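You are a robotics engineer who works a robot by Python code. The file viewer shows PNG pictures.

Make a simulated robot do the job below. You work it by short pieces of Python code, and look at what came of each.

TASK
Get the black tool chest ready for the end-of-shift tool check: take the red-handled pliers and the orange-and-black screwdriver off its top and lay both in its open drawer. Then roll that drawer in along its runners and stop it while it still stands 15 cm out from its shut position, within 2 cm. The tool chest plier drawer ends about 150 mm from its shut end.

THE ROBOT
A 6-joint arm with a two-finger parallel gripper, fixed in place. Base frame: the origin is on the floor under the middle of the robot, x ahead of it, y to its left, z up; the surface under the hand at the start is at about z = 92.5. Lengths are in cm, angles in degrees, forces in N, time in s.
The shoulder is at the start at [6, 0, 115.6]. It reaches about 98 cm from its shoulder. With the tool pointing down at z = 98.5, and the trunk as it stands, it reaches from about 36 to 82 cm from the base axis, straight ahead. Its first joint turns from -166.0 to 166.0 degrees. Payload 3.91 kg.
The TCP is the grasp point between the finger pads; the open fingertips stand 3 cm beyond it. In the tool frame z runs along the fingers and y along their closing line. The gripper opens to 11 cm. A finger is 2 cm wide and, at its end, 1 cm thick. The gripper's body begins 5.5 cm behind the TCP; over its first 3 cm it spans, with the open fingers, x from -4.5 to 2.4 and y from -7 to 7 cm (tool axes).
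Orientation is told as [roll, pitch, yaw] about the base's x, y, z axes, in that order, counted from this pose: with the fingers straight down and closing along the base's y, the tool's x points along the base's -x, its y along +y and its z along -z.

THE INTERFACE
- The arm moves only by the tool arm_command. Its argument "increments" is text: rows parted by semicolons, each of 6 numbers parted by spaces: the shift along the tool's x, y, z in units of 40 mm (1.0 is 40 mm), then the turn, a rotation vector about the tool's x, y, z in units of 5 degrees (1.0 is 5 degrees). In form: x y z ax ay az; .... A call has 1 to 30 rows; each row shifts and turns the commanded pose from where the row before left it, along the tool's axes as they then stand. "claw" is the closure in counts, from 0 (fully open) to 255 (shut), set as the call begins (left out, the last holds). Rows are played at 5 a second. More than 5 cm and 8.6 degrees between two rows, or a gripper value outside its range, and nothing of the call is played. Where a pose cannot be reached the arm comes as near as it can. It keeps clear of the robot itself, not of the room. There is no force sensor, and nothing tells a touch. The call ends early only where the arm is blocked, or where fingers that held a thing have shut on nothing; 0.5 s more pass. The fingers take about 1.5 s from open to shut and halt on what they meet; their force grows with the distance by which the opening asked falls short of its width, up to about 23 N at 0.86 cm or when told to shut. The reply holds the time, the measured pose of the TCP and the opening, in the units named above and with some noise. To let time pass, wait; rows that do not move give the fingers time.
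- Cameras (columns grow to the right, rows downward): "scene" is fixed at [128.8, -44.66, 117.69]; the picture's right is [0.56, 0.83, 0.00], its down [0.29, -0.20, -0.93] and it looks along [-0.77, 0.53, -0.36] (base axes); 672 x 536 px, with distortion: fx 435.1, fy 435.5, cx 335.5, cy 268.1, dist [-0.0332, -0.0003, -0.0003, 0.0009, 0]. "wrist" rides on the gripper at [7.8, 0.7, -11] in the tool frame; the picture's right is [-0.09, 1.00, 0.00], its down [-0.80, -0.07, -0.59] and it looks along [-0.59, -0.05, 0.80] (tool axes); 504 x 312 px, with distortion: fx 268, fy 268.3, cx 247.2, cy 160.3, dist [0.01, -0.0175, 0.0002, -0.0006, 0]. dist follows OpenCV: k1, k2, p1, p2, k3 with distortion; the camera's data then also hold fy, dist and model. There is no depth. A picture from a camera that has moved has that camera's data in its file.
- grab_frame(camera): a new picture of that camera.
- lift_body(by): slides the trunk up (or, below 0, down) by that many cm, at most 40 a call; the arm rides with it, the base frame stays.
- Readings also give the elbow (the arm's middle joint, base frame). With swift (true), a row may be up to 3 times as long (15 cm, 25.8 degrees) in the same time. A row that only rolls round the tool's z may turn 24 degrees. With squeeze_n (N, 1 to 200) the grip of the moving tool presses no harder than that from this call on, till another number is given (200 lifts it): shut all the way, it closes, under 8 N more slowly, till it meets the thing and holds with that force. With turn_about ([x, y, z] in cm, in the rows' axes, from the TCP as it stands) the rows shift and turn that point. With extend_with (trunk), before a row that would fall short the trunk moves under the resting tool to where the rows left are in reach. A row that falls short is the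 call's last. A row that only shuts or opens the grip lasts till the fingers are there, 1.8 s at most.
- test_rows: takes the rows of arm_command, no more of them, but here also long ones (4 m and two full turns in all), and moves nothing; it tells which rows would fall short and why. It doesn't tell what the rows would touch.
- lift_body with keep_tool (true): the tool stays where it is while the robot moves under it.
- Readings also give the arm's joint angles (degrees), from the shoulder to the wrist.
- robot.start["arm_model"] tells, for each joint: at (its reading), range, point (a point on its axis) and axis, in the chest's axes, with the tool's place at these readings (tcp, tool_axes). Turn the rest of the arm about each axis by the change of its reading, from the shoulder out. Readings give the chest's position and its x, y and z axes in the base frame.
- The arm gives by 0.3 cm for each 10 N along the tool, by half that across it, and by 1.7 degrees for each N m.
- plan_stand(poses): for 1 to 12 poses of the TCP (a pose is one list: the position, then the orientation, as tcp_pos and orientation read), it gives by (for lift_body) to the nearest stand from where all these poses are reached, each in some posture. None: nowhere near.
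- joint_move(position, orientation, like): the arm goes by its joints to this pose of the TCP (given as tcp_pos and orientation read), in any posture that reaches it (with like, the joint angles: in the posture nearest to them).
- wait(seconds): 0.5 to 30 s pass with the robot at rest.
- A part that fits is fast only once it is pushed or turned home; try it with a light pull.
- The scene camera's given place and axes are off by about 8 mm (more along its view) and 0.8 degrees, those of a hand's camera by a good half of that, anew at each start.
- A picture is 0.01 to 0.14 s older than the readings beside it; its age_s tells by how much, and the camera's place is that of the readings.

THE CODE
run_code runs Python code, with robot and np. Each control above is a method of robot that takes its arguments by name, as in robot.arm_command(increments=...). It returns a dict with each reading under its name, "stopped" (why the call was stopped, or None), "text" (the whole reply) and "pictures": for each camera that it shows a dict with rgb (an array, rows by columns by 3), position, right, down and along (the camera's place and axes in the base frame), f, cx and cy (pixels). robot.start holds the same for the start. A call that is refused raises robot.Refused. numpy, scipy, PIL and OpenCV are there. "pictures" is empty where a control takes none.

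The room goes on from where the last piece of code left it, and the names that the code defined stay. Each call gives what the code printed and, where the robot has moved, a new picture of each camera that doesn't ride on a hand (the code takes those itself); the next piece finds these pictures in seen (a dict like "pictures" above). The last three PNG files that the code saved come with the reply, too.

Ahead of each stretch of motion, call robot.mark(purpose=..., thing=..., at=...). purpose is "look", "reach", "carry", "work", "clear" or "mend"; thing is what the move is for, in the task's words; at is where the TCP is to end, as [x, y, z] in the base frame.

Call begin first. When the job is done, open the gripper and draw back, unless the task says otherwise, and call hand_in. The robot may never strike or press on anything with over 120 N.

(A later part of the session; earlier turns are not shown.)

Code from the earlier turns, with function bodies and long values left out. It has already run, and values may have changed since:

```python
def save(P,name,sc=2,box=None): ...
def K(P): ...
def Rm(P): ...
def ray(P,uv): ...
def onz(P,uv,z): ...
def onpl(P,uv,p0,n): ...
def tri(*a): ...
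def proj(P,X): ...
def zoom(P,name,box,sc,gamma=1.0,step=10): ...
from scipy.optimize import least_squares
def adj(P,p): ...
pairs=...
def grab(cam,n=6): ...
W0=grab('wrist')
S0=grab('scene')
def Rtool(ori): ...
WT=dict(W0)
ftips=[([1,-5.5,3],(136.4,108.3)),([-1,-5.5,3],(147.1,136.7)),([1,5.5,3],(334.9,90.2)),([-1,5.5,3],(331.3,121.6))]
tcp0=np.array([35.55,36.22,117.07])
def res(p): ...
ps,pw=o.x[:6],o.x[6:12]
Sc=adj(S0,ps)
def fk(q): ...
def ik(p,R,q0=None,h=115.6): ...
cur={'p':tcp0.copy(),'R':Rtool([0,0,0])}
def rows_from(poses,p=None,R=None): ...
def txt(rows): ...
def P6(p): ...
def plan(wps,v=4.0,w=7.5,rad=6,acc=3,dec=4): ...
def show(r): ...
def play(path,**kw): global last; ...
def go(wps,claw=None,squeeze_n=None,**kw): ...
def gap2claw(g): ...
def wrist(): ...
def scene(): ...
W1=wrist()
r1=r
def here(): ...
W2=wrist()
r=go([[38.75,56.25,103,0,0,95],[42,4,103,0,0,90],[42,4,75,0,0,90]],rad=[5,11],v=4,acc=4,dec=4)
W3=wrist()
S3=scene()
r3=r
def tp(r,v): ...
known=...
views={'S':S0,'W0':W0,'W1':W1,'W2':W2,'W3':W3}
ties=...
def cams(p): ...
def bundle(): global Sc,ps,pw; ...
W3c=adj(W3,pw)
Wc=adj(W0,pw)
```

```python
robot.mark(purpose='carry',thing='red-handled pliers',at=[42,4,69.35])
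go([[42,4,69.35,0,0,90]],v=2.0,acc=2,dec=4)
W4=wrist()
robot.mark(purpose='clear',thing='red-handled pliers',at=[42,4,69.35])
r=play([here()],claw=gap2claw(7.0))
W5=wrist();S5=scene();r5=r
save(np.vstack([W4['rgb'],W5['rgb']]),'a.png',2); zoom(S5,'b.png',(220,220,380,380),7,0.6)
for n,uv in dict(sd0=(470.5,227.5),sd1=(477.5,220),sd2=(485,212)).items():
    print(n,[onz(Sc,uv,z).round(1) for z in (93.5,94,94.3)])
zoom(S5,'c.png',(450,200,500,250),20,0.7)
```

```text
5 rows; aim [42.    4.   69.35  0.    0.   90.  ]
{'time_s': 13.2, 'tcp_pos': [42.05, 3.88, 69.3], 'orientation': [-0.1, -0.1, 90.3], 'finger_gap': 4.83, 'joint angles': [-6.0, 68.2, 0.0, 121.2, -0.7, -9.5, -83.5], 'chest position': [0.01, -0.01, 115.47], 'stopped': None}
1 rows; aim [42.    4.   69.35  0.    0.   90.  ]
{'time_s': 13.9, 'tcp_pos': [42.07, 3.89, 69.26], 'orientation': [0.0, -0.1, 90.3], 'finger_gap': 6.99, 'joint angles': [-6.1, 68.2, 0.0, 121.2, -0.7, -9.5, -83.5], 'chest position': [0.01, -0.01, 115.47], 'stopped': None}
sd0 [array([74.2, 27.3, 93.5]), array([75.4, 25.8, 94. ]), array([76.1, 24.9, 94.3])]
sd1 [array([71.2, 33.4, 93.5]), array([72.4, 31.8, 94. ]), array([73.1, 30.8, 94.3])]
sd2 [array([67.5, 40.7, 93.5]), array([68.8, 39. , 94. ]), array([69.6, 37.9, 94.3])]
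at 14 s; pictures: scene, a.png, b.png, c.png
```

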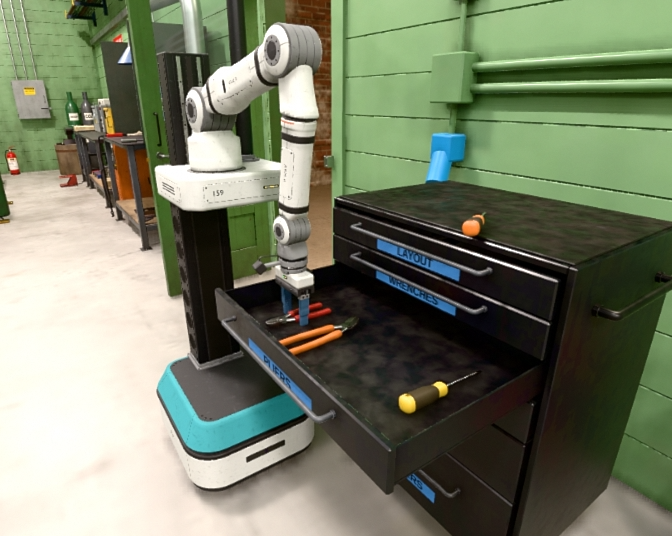

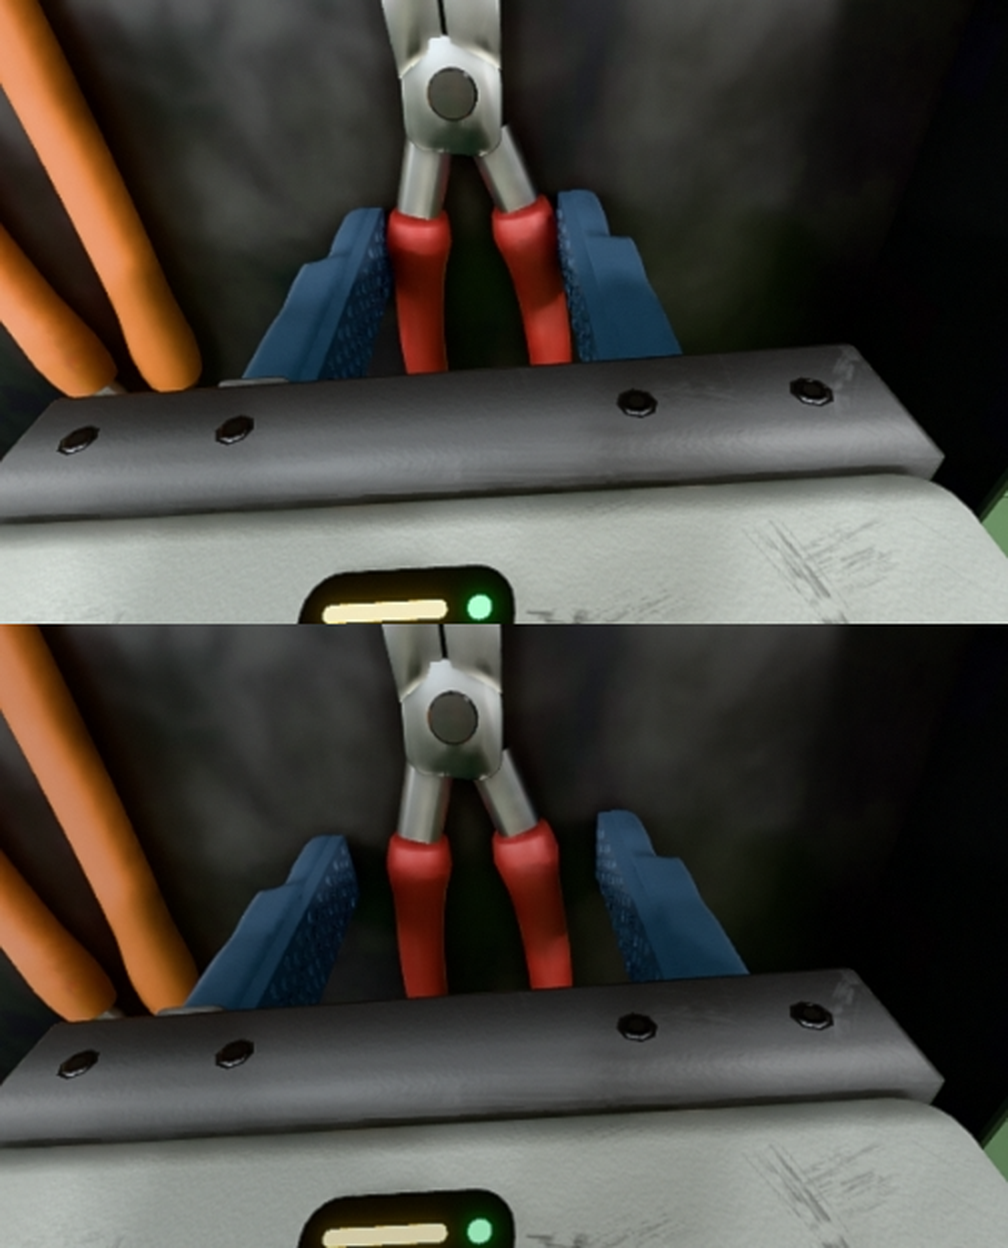

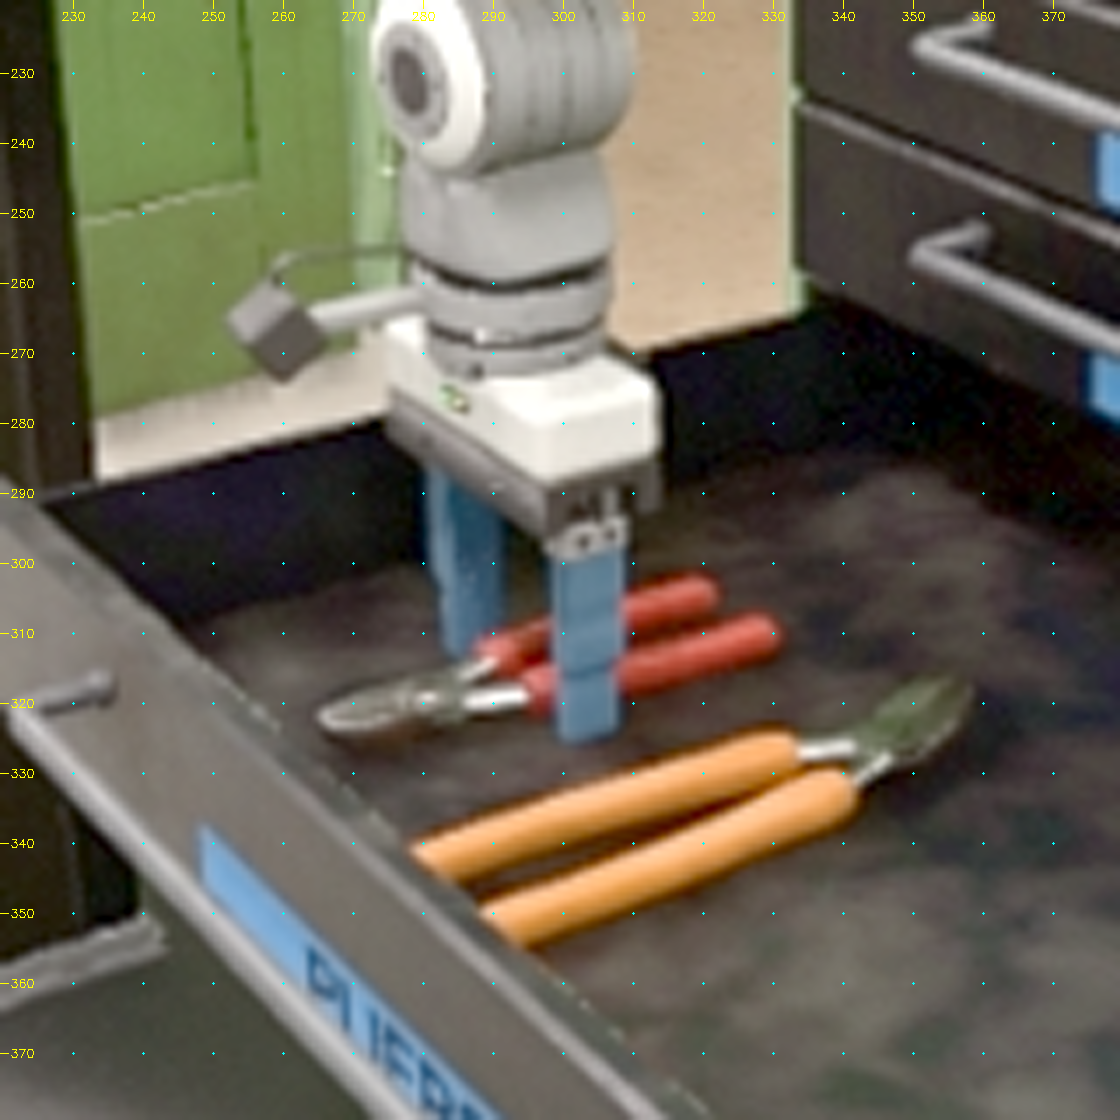

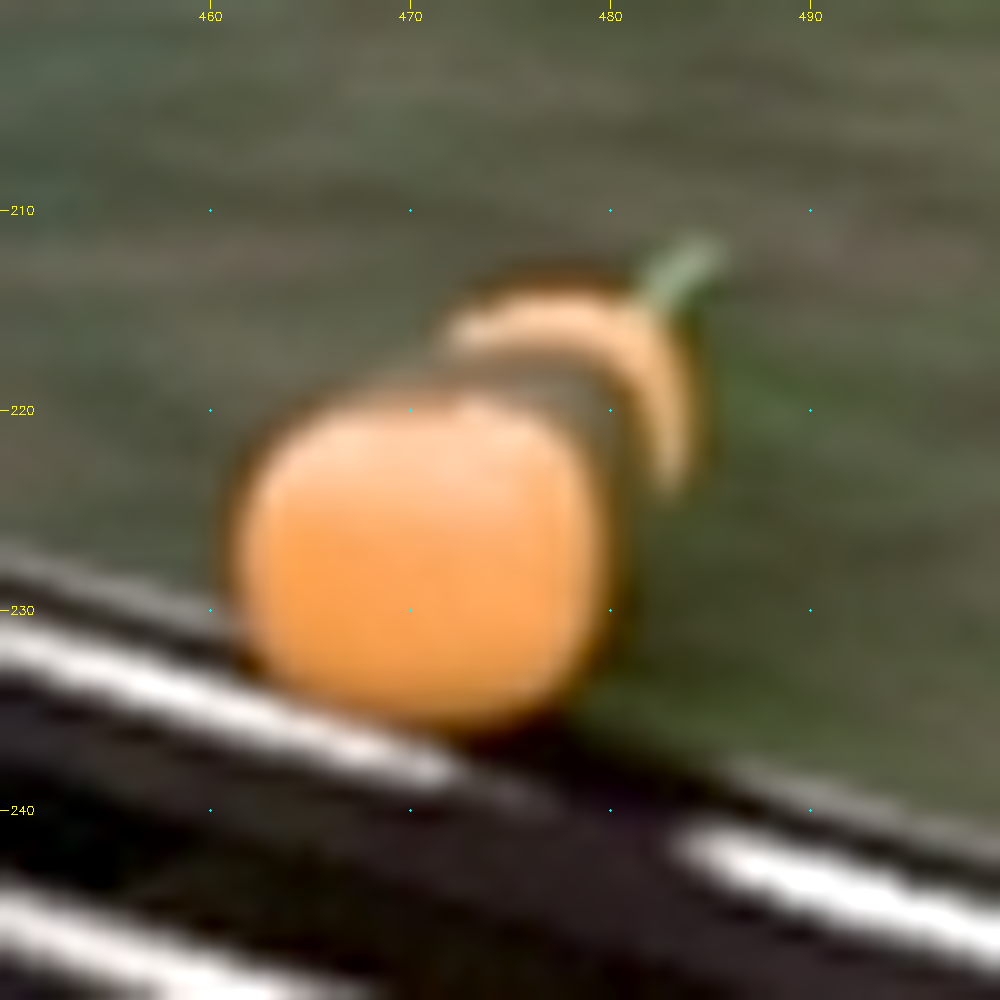

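```python
robot.mark(purpose='reach',thing='orange-and-black screwdriver',at=[74,29,96])
pth=plan([[42,4,80,0,0,90],[58,10,103,0,0,103],[74,29,103,0,0,115]],rad=[6,12],v=4.4)
print(robot.test_rows(increments=txt(rows_from([P6(p) for p in pth])))['text'])
r=play(pth); r6=r
W6=wrist();S6=scene()
save(W6,'a.png',2.5); zoom(S6,'b.png',(420,130,540,250),9,0.7)
```

```text
every row is in reach
17 rows; aim [ 74.  29. 103.   0.   0. 115.]
{'time_s': 17.9, 'tcp_pos': [74.04, 29.02, 103.17], 'orientation': [0.2, 0.0, 115.1], 'finger_gap': 6.99, 'joint angles': [-23.2, 63.1, 0.0, 43.0, -0.1, 73.9, -91.9], 'chest position': [-0.0, -0.02, 115.47], 'stopped': None}
at 18 s; pictures: scene, a.png, b.png
```

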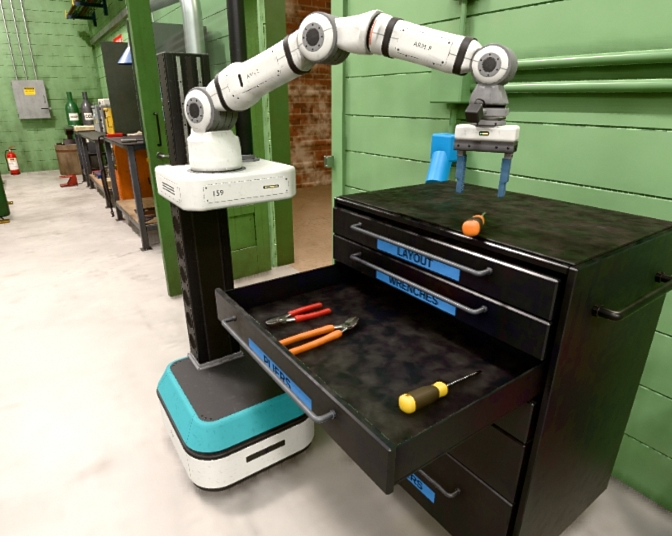

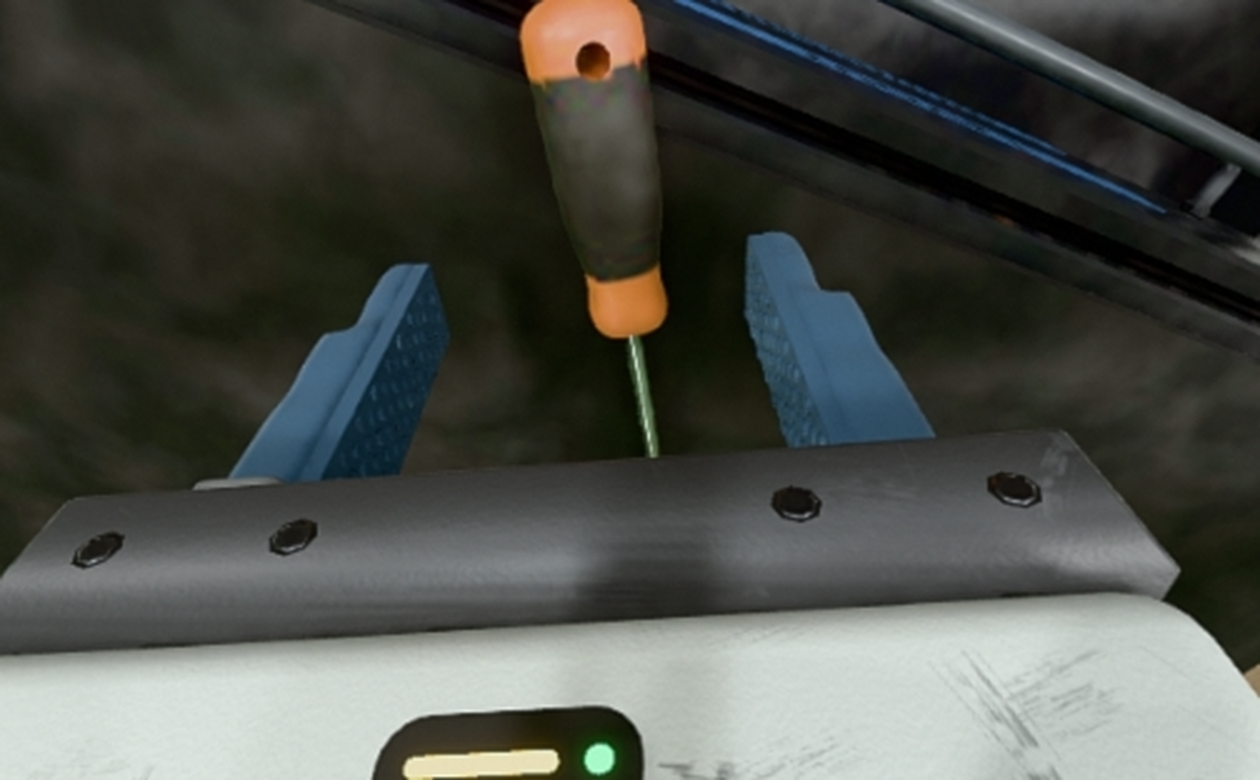

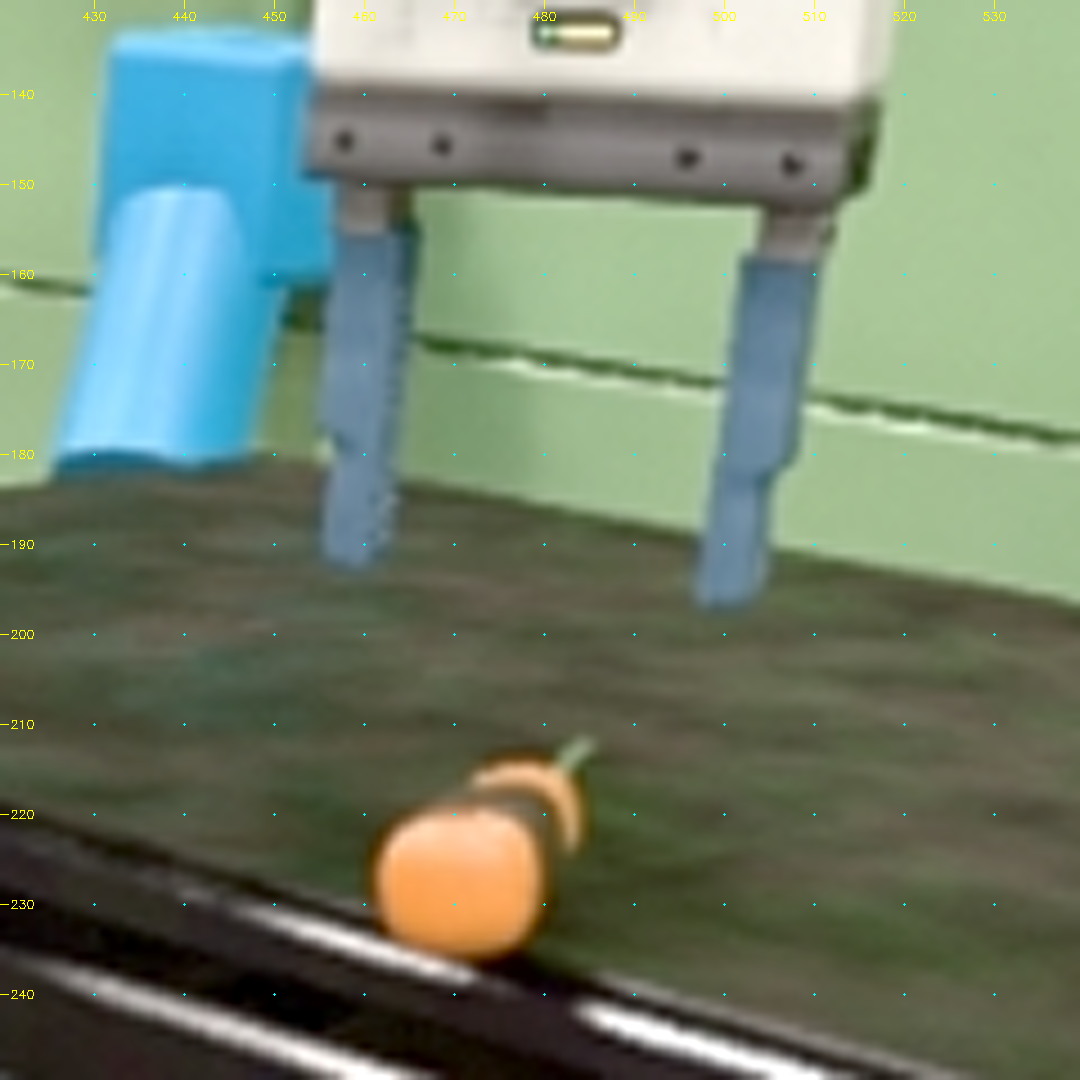

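```python
known+=[(tp(r6,[0,4.05,3]),(459.1,192.6)),(tp(r6,[0,-4.05,3]),(500.4,196.6)),(tp(r5,[1,-4.5,3]),(300.3,326)),(tp(r5,[-1,-4.5,3]),(307.5,324))]
views['W6']=W6
ties+=[{'S':(470.5,227.6),'W6':(232.7,14)},{'S':(477.3,220.5),'W6':(250.7,121)}]
bundle()
W6c=adj(W6,pw)
for uv in [(208,15),(258,13),(216,52),(262,48),(224,82),(265,78),(235,122),(266.5,120),(253.5,135),(261,182)]: print(uv,onz(W6c,uv,94.25).round(2))
zoom(W6,'a.png',(100,0,504,190),3.3,0.45,20)
```

```text
[ 0.52 -0.37  1.01 -0.34  0.64  0.18  0.61  0.43  0.42 -0.51  0.1   0.12
 -1.16] [ 0.7 -0.5  1.4 -0.5  0.9  0.3  1.5  1.1  1.1 -1.3  0.3  0.3 -0.2  0.2
  0.7 -0.   0.3  0.4  0.   0.2  0.7  0.2  0.5 -0.2 -0.2 -0.8 -0.4  0.
  0.8  0.3  0.4 -0.2  0.3 -1.6  0.7  0.2 -0.  -0.2 -0.1  0.9 -0.2 -1.
 -0.8  0.6 -0.2 -0.4 -0.3  0.  -0.  -0.  -0.  -0.1  0.   0.   0.1 -0.2
 -0.   0.3  0.2  0.3  0.  -0.3 -0.1  0.3  0.2 -0.5 -0.   0.  -0.  -0.
 -0.  -0.1  0.   0.   0.  -0.   0.   0.   0.   0.5  0.3 -0.4  0.3 -1.6
  0.5 -0.4 -0.1  0.  -0.   0.6  0.3 -1.1  1.  -0.1  1.  -0.5 -0.  -0.3
  0.1 -0.3  0.  -0.2  0.1]
[[ 39.37  48.12  93.69]
 [ 36.    64.85  93.38]
 [ 40.19  65.34  93.17]
 [ 52.18  15.8   67.2 ]
 [ 42.25  21.28  87.51]
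 [ 42.46 -15.01  71.  ]
 [ 39.09  52.07  93.76]
 [ 37.81  52.8   93.36]
 [ 37.58  55.06  93.23]
 [ 40.15  55.21  93.5 ]
 [ 52.69   8.27  67.36]
 [ 55.51   8.46  67.05]
 [ 75.76  25.1   94.34]
 [ 71.79  32.36  93.8 ]]
(208, 15) [77.25 25.71 94.25]
(258, 13) [74.2  24.48 94.25]
(216, 52) [76.11 27.78 94.25]
(262, 48) [73.14 26.42 94.25]
(224, 82) [74.94 29.68 94.25]
(265, 78) [72.13 28.33 94.25]
(235, 122) [73.07 32.65 94.25]
(266.5, 120) [70.66 31.58 94.25]
(253.5, 135) [71.16 33.31 94.25]
(261, 182) [68.54 38.12 94.25]
at 18 s; pictures: a.png
```

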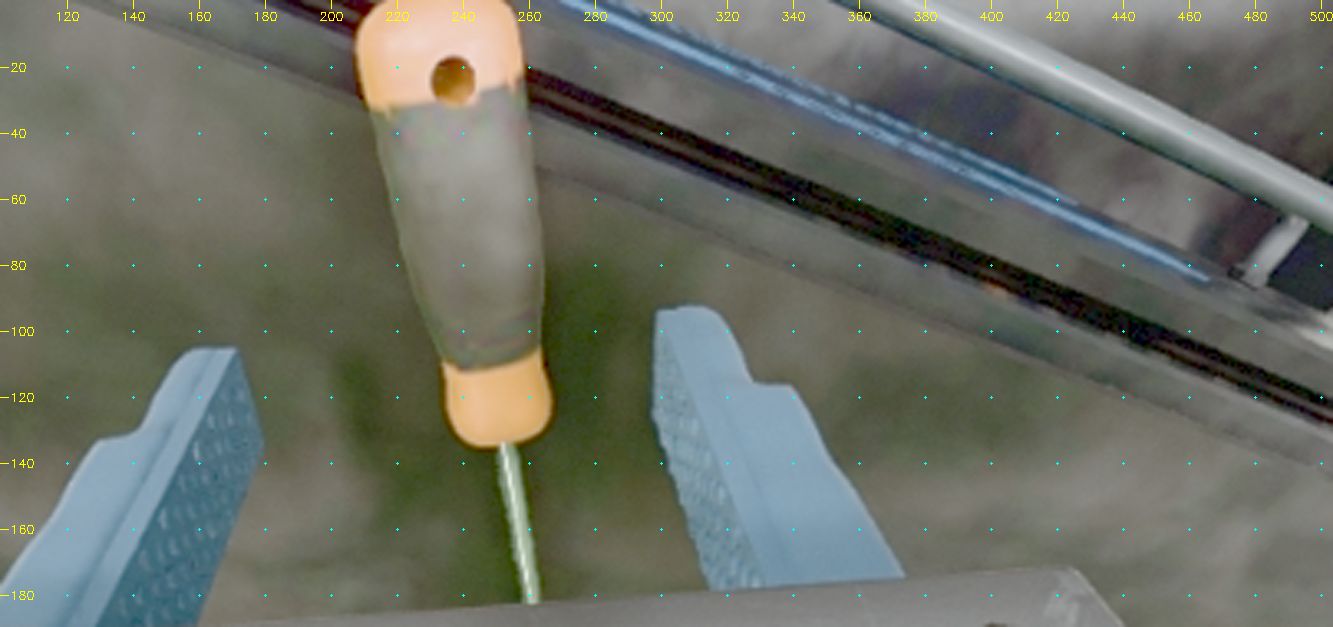

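```python
robot.mark(purpose='reach',thing='orange-and-black screwdriver',at=[73.7,28.7,96.0])
go([[73.7,28.7,99,0,0,119],[73.7,28.7,96.0,0,0,119]],v=2.4,acc=2,dec=3,rad=2)
r=play([here()],claw=255); r7=r
W7=wrist();S7=scene()
save(W7,'a.png',2.5); zoom(S7,'b.png',(420,140,540,260),9,0.7)
```

```text
5 rows; aim [ 73.7  28.7  96.    0.    0.  119. ]
{'time_s': 19.3, 'tcp_pos': [73.91, 28.86, 96.1], 'orientation': [0.1, 0.0, 118.9], 'finger_gap': 6.99, 'joint angles': [-23.1, 66.9, 0.0, 46.4, 0.0, 66.7, -95.8], 'chest position': [0.01, -0.02, 115.47], 'stopped': None}
1 rows; aim [ 73.7  28.7  96.    0.    0.  119. ]
{'time_s': 20.3, 'tcp_pos': [73.92, 28.81, 96.12], 'orientation': [0.2, 0.0, 118.9], 'finger_gap': 3.26, 'joint angles': [-23.0, 66.9, 0.0, 46.4, 0.0, 66.8, -95.9], 'chest position': [0.01, -0.01, 115.47], 'stopped': None}
at 20 s; pictures: scene, a.png, b.png
```

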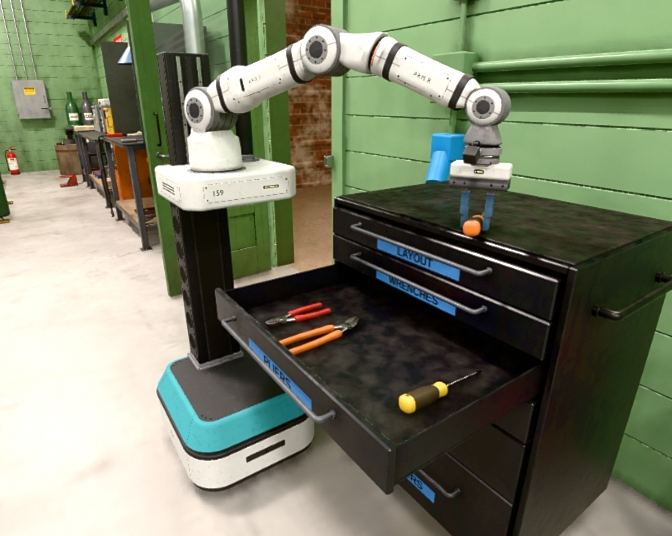

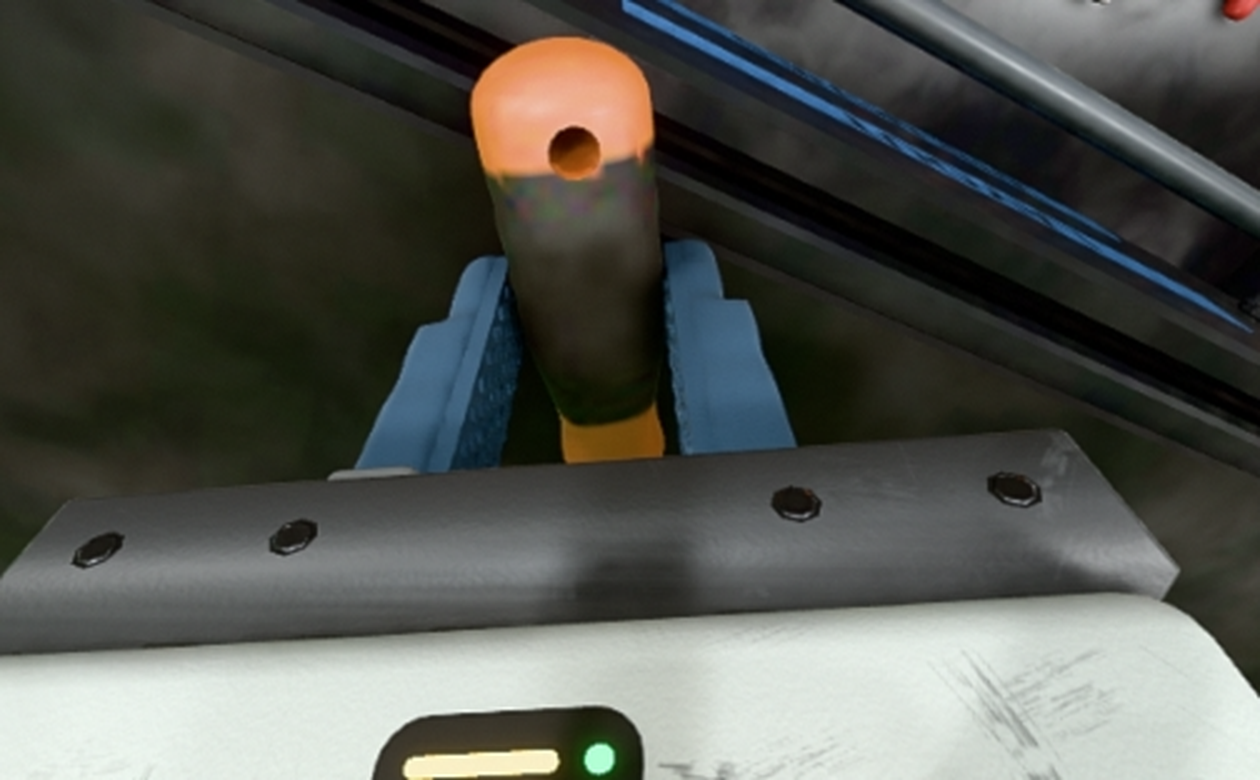

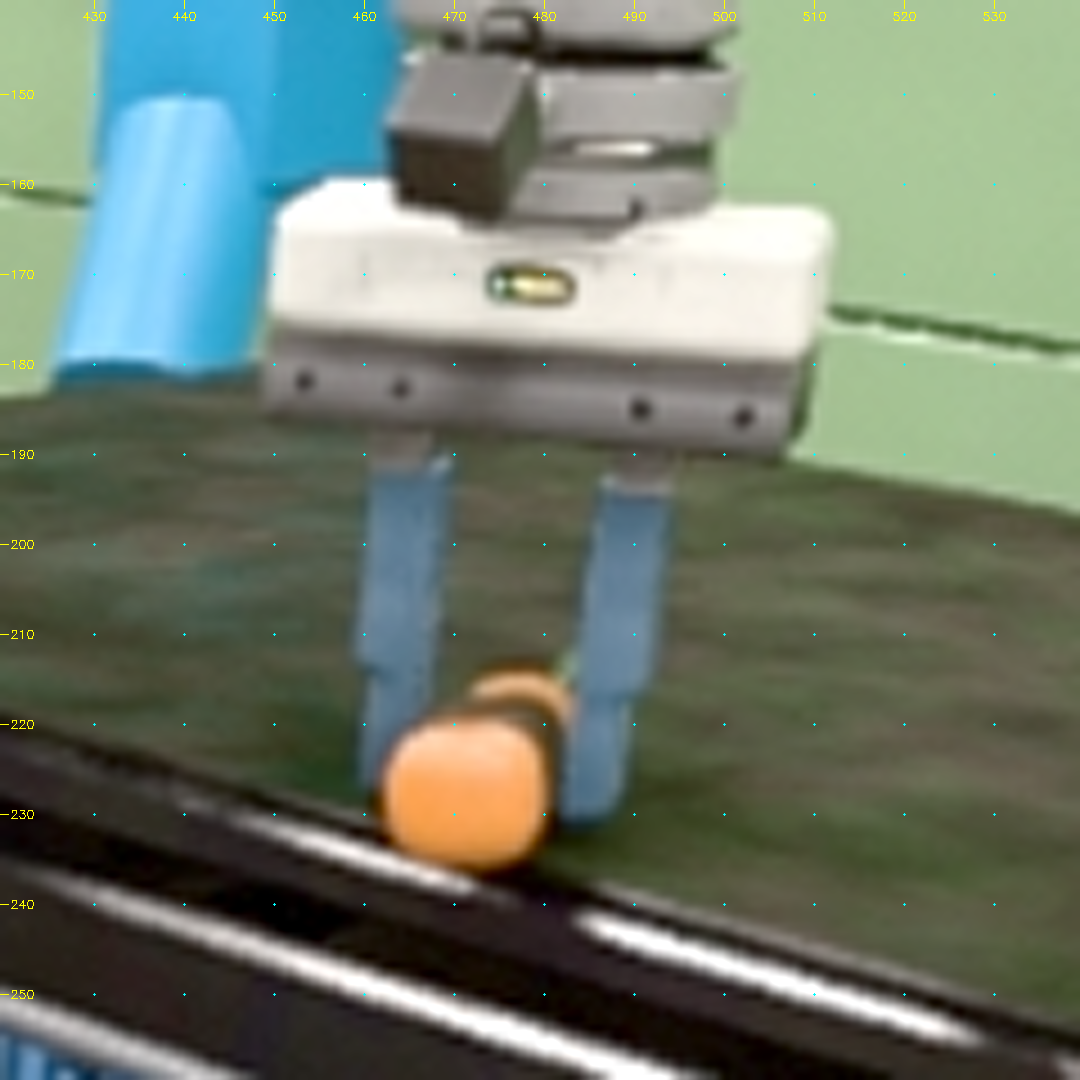

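```python
robot.mark(purpose='carry',thing='orange-and-black screwdriver',at=[69,-1,69.85])
pth=plan([[73.7,28.7,101.5,0,0,119],[69,-1,101.5,0,0,90],[69,-1,69.85,0,0,90]],rad=[4,8],v=4,acc=4,dec=8)
print(robot.test_rows(increments=txt(rows_from([P6(p) for p in pth])))['text'])
r=play(pth); r8=r
W8=wrist();S8=scene()
save(W8,'a.png',2.5); zoom(S8,'b.png',(270,260,430,400),7,0.6)
```

```text
every row is in reach
21 rows; aim [69.   -1.   69.85  0.    0.   90.  ]
{'time_s': 24.9, 'tcp_pos': [68.96, -1.13, 70.0], 'orientation': [0.1, 0.1, 90.2], 'finger_gap': 3.25, 'joint angles': [1.0, 78.6, 0.0, 69.2, -0.1, 32.2, -91.1], 'chest position': [0.03, -0.02, 115.47], 'stopped': None}
at 25 s; pictures: scene, a.png, b.png
```

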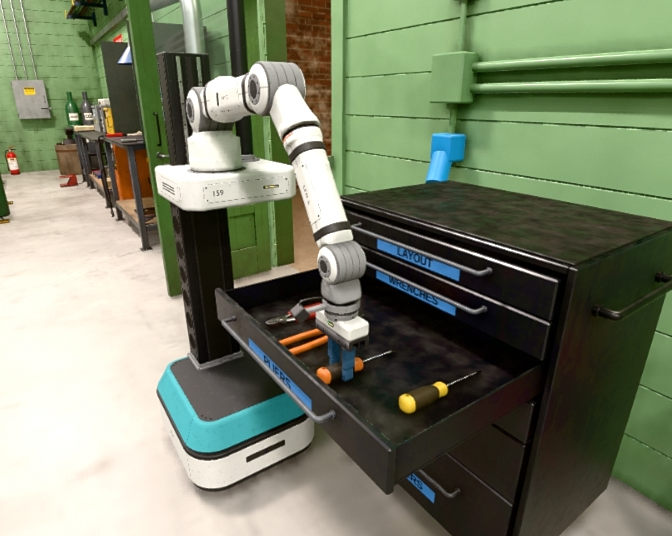

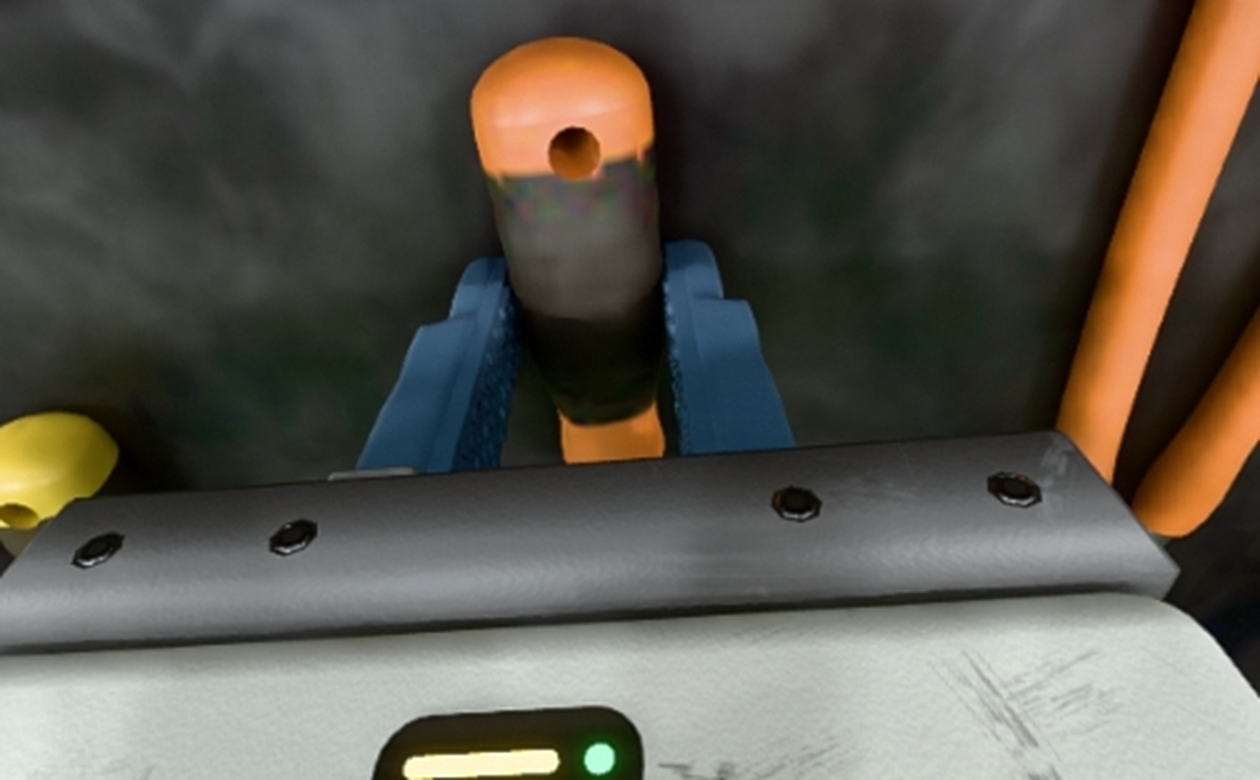

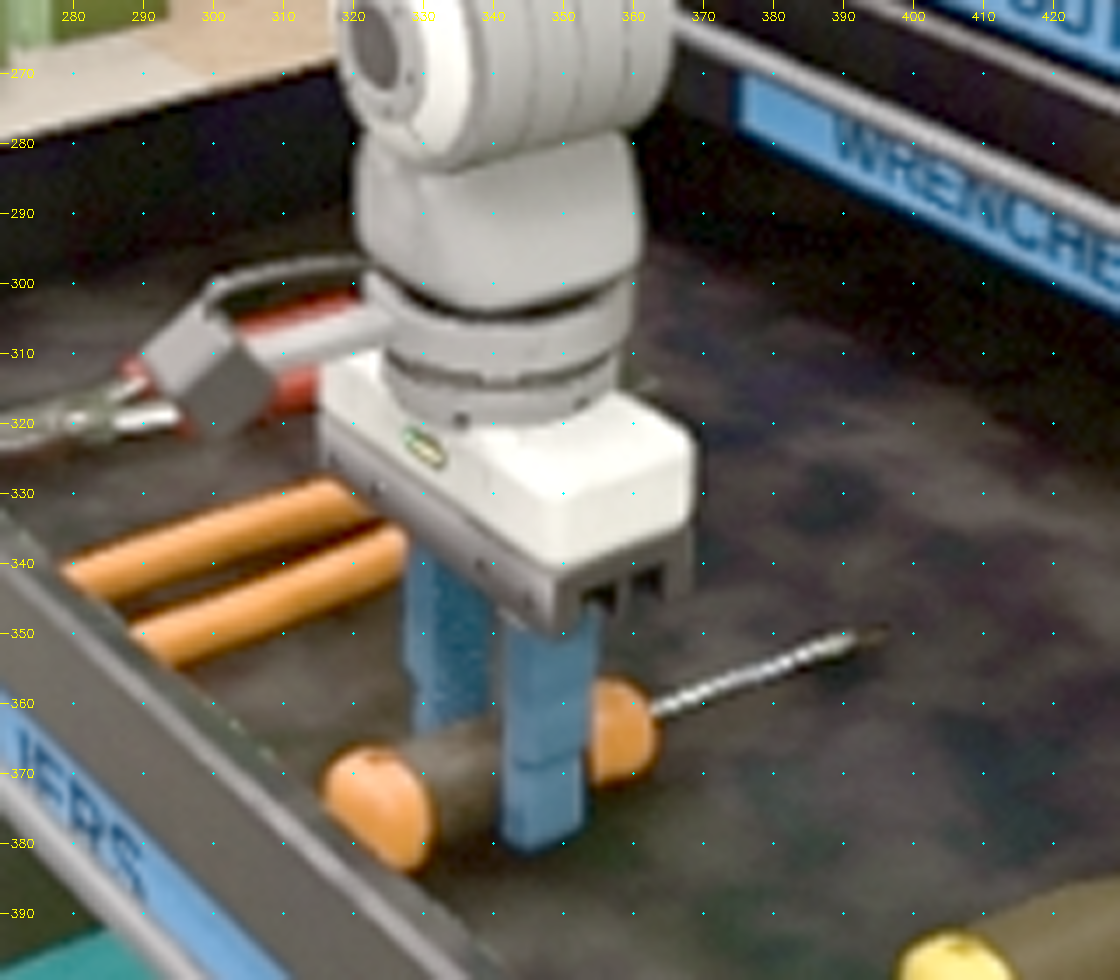

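```python
robot.mark(purpose='clear',thing='orange-and-black screwdriver',at=[69,-1,69.85])
r=play([here()],claw=gap2claw(5.5)); r9=r
W9=wrist();S9=scene()
save(W9,'a.png',2); zoom(S9,'b.png',(290,350,410,460),10,0.55); zoom(S0,'c.png',(440,255,570,375),9,0.55)
```

```text
1 rows; aim [69.   -1.   69.85  0.    0.   90.  ]
{'time_s': 25.7, 'tcp_pos': [68.99, -1.13, 69.96], 'orientation': [0.1, 0.1, 90.2], 'finger_gap': 5.47, 'joint angles': [1.0, 78.7, 0.0, 69.0, -0.1, 32.3, -91.1], 'chest position': [0.02, -0.02, 115.47], 'stopped': None}
at 26 s; pictures: scene, a.png, b.png, c.png
```

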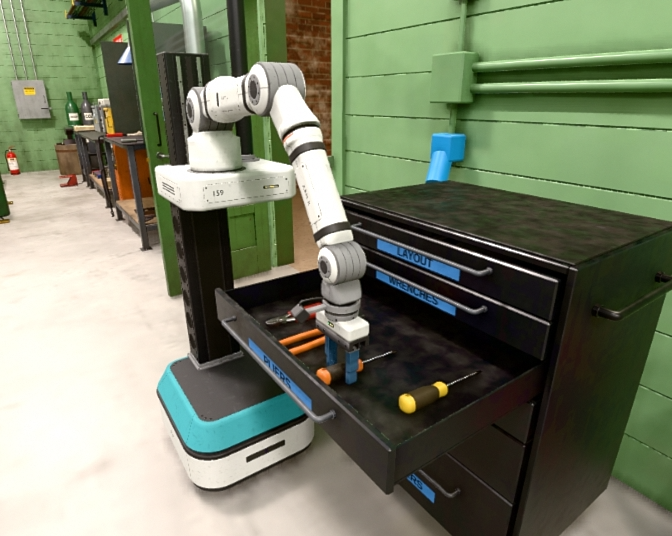

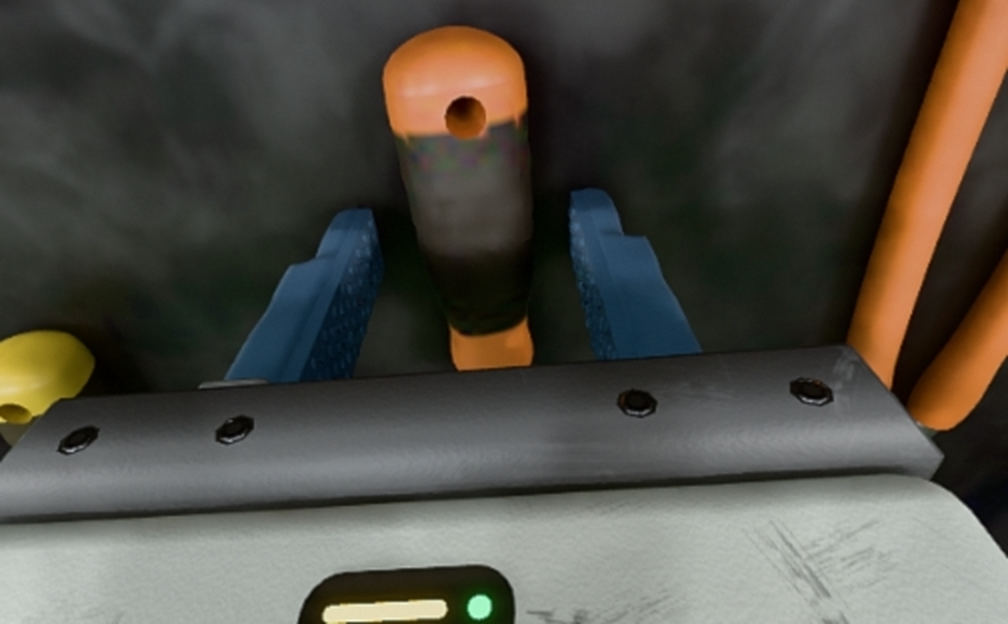

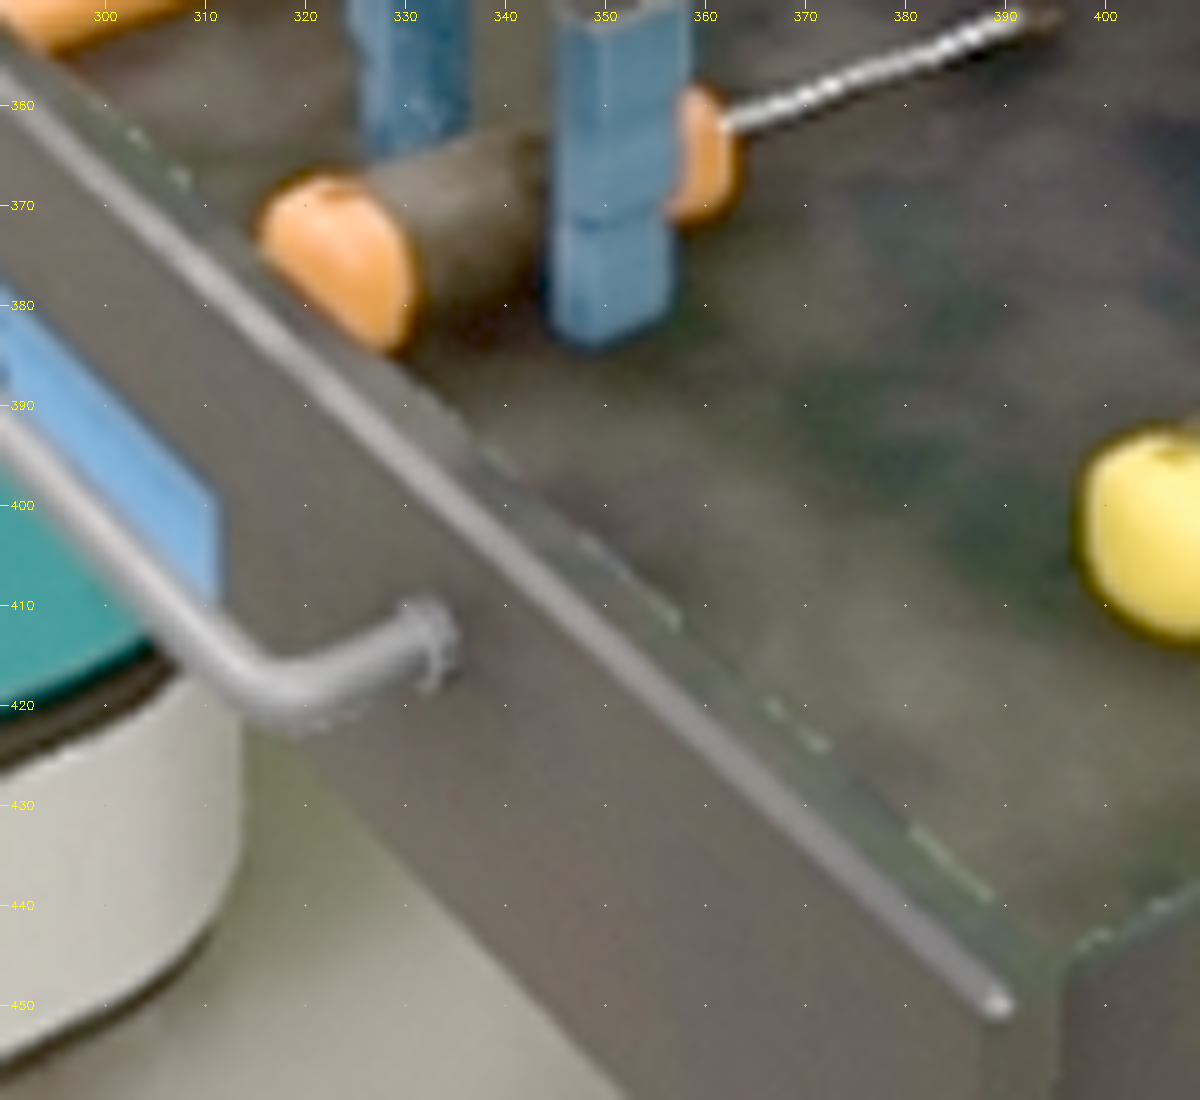

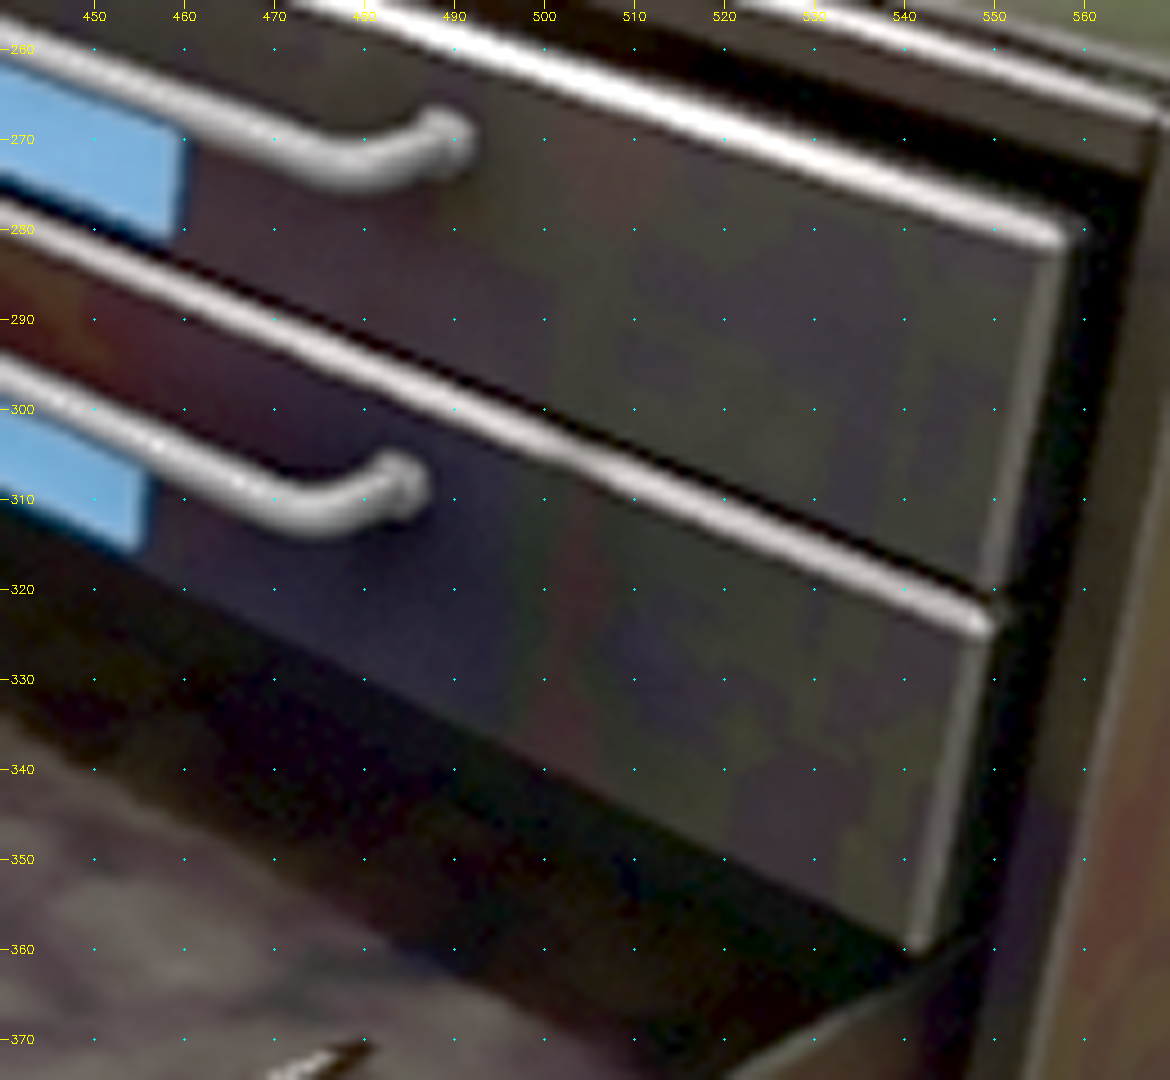

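```python
known+=[(tp(r9,[0,-3.73,3]),(352.6,382.9))]
bundle()
for x in (81,81.5,82,82.5):
    print(x,[onpl(Sc,uv,[x,0,0],[1,0,0]).round(2)[1:] for uv in [(332.5,413.5),(489,269.8),(484,308.3),(457,491)]])
for x in (94.5,95,95.5):
    print(x,[onpl(Sc,uv,[x,0,0],[1,0,0]).round(2)[1:] for uv in [(389,449.8),(556.5,281),(548.7,324),(541.3,360),(531.5,403.5),(524,445.5)]])
print([onz(Sc,uv,71).round(2) for uv in [(224,325),(290,390.5),(310,413)]])
robot.mark(purpose='reach',thing='plier drawer handle',at=[62,-15.1,72.8])
pth=plan([[69,-1,75,0,0,90],[68,-3,80.5,0,0,75],[62,-15.2,80.5,0,0,5],[62,-15.2,78.5,0,0,0]],rad=[1.5,4,3],v=3.5,w=8.2,acc=2,dec=3)
print(pth.round(1))
r=play(pth); r10=r
W10=wrist();S10=scene()
zoom(W10,'a.png',(0,0,504,220),2.6,0.55,20); zoom(S10,'b.png',(200,270,360,430),7,0.6)
```

```text
[ 0.38 -0.37  0.99 -0.34  0.7   0.2   0.62  0.43  0.42 -0.5   0.09  0.14
 -1.19] [ 0.5 -0.5  1.4 -0.5  1.   0.3  1.5  1.1  1.1 -1.3  0.2  0.4 -0.2  0.2
  0.6 -0.   0.1  0.4 -0.2  0.2  0.9  0.2  0.7 -0.2  0.1 -0.9 -0.2 -0.
  1.   0.3  0.6 -0.2 -0.9  0.2  0.3 -1.5  0.7  0.3 -0.1 -0.2 -0.1  0.9
 -0.2 -1.  -0.8  0.5 -0.2 -0.4 -0.3 -0.   0.   0.   0.  -0.1  0.1  0.1
  0.1 -0.2 -0.   0.3  0.2  0.3  0.  -0.3 -0.1  0.4  0.2 -0.5 -0.   0.
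 -0.  -0.  -0.  -0.1  0.   0.   0.  -0.   0.   0.   0.   0.5  0.3 -0.4
  0.3 -1.7  0.5 -0.3 -0.1  0.  -0.1  0.6  0.4 -1.   0.9 -0.1  0.9 -0.3
 -0.  -0.2  0.1 -0.2  0.  -0.2  0.1]
[[ 39.38  48.12  93.68]
 [ 36.02  64.87  93.36]
 [ 40.21  65.36  93.15]
 [ 52.16  15.79  67.19]
 [ 42.23  21.28  87.5 ]
 [ 42.43 -15.03  71.  ]
 [ 39.09  52.07  93.78]
 [ 37.81  52.79  93.38]
 [ 37.58  55.06  93.25]
 [ 40.16  55.22  93.49]
 [ 52.68   8.25  67.36]
 [ 55.5    8.44  67.06]
 [ 75.76  25.1   94.33]
 [ 71.79  32.36  93.79]]
81 [array([-11.4,  70.2]), array([25.45, 87.04]), array([25.56, 78.71]), array([25.35, 29.15])]
81.5 [array([-11.75,  70.7 ]), array([24.72, 87.36]), array([24.83, 79.12]), array([24.62, 30.09])]
82 [array([-12.09,  71.21]), array([23.98, 87.69]), array([24.09, 79.54]), array([23.88, 31.03])]
82.5 [array([-12.43,  71.71]), array([23.25, 88.01]), array([23.36, 79.95]), array([23.15, 31.97])]
94.5 [array([-11.32,  73.19]), array([25.1 , 89.44]), array([25.41, 81.18]), array([25.41, 73.78]), array([25.13, 64.22]), array([25.68, 53.66])]
95 [array([-11.8 ,  73.85]), array([24.08, 89.86]), array([24.38, 81.72]), array([24.38, 74.43]), array([24.1 , 65.01]), array([24.65, 54.61])]
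95.5 [array([-12.28,  74.51]), array([23.05, 90.28]), array([23.35, 82.26]), array([23.35, 75.09]), array([23.08, 65.81]), array([23.62, 55.56])]
[array([ 43.93, -15.2 ,  71.  ]), array([ 72.75, -14.62,  71.  ]), array([ 79.65, -14.84,  71.  ])]
[[ 69.   -1.   71.6   0.    0.   90. ]
 [ 68.9  -1.1  75.    0.    0.   88.9]
 [ 68.4  -2.2  78.1   0.    0.   81.4]
 [ 67.8  -3.4  79.7   0.    0.   73.2]
 [ 67.1  -4.7  80.3   0.    0.   65.1]
 [ 66.5  -6.1  80.5   0.    0.   57. ]
 [ 65.8  -7.6  80.5   0.    0.   48.8]
 [ 65.1  -9.   80.5   0.    0.   40.7]
 [ 64.4 -10.4  80.5   0.    0.   32.6]
 [ 63.7 -11.8  80.5   0.    0.   24.4]
 [ 63.  -13.2  80.5   0.    0.   16.3]
 [ 62.3 -14.5  80.1   0.    0.    8.1]
 [ 62.  -15.1  79.4   0.    0.    2.7]
 [ 62.  -15.2  78.5   0.    0.    0. ]]
14 rows; aim [ 62.  -15.2  78.5   0.    0.    0. ]
{'time_s': 29.0, 'tcp_pos': [62.18, -15.24, 78.3], 'orientation': [0.0, -0.1, 0.2], 'finger_gap': 5.47, 'joint angles': [15.2, 63.8, 0.0, 88.6, 0.1, 27.5, -15.4], 'chest position': [0.01, -0.02, 115.47], 'stopped': None}
at 29 s; pictures: scene, a.png, b.png
```

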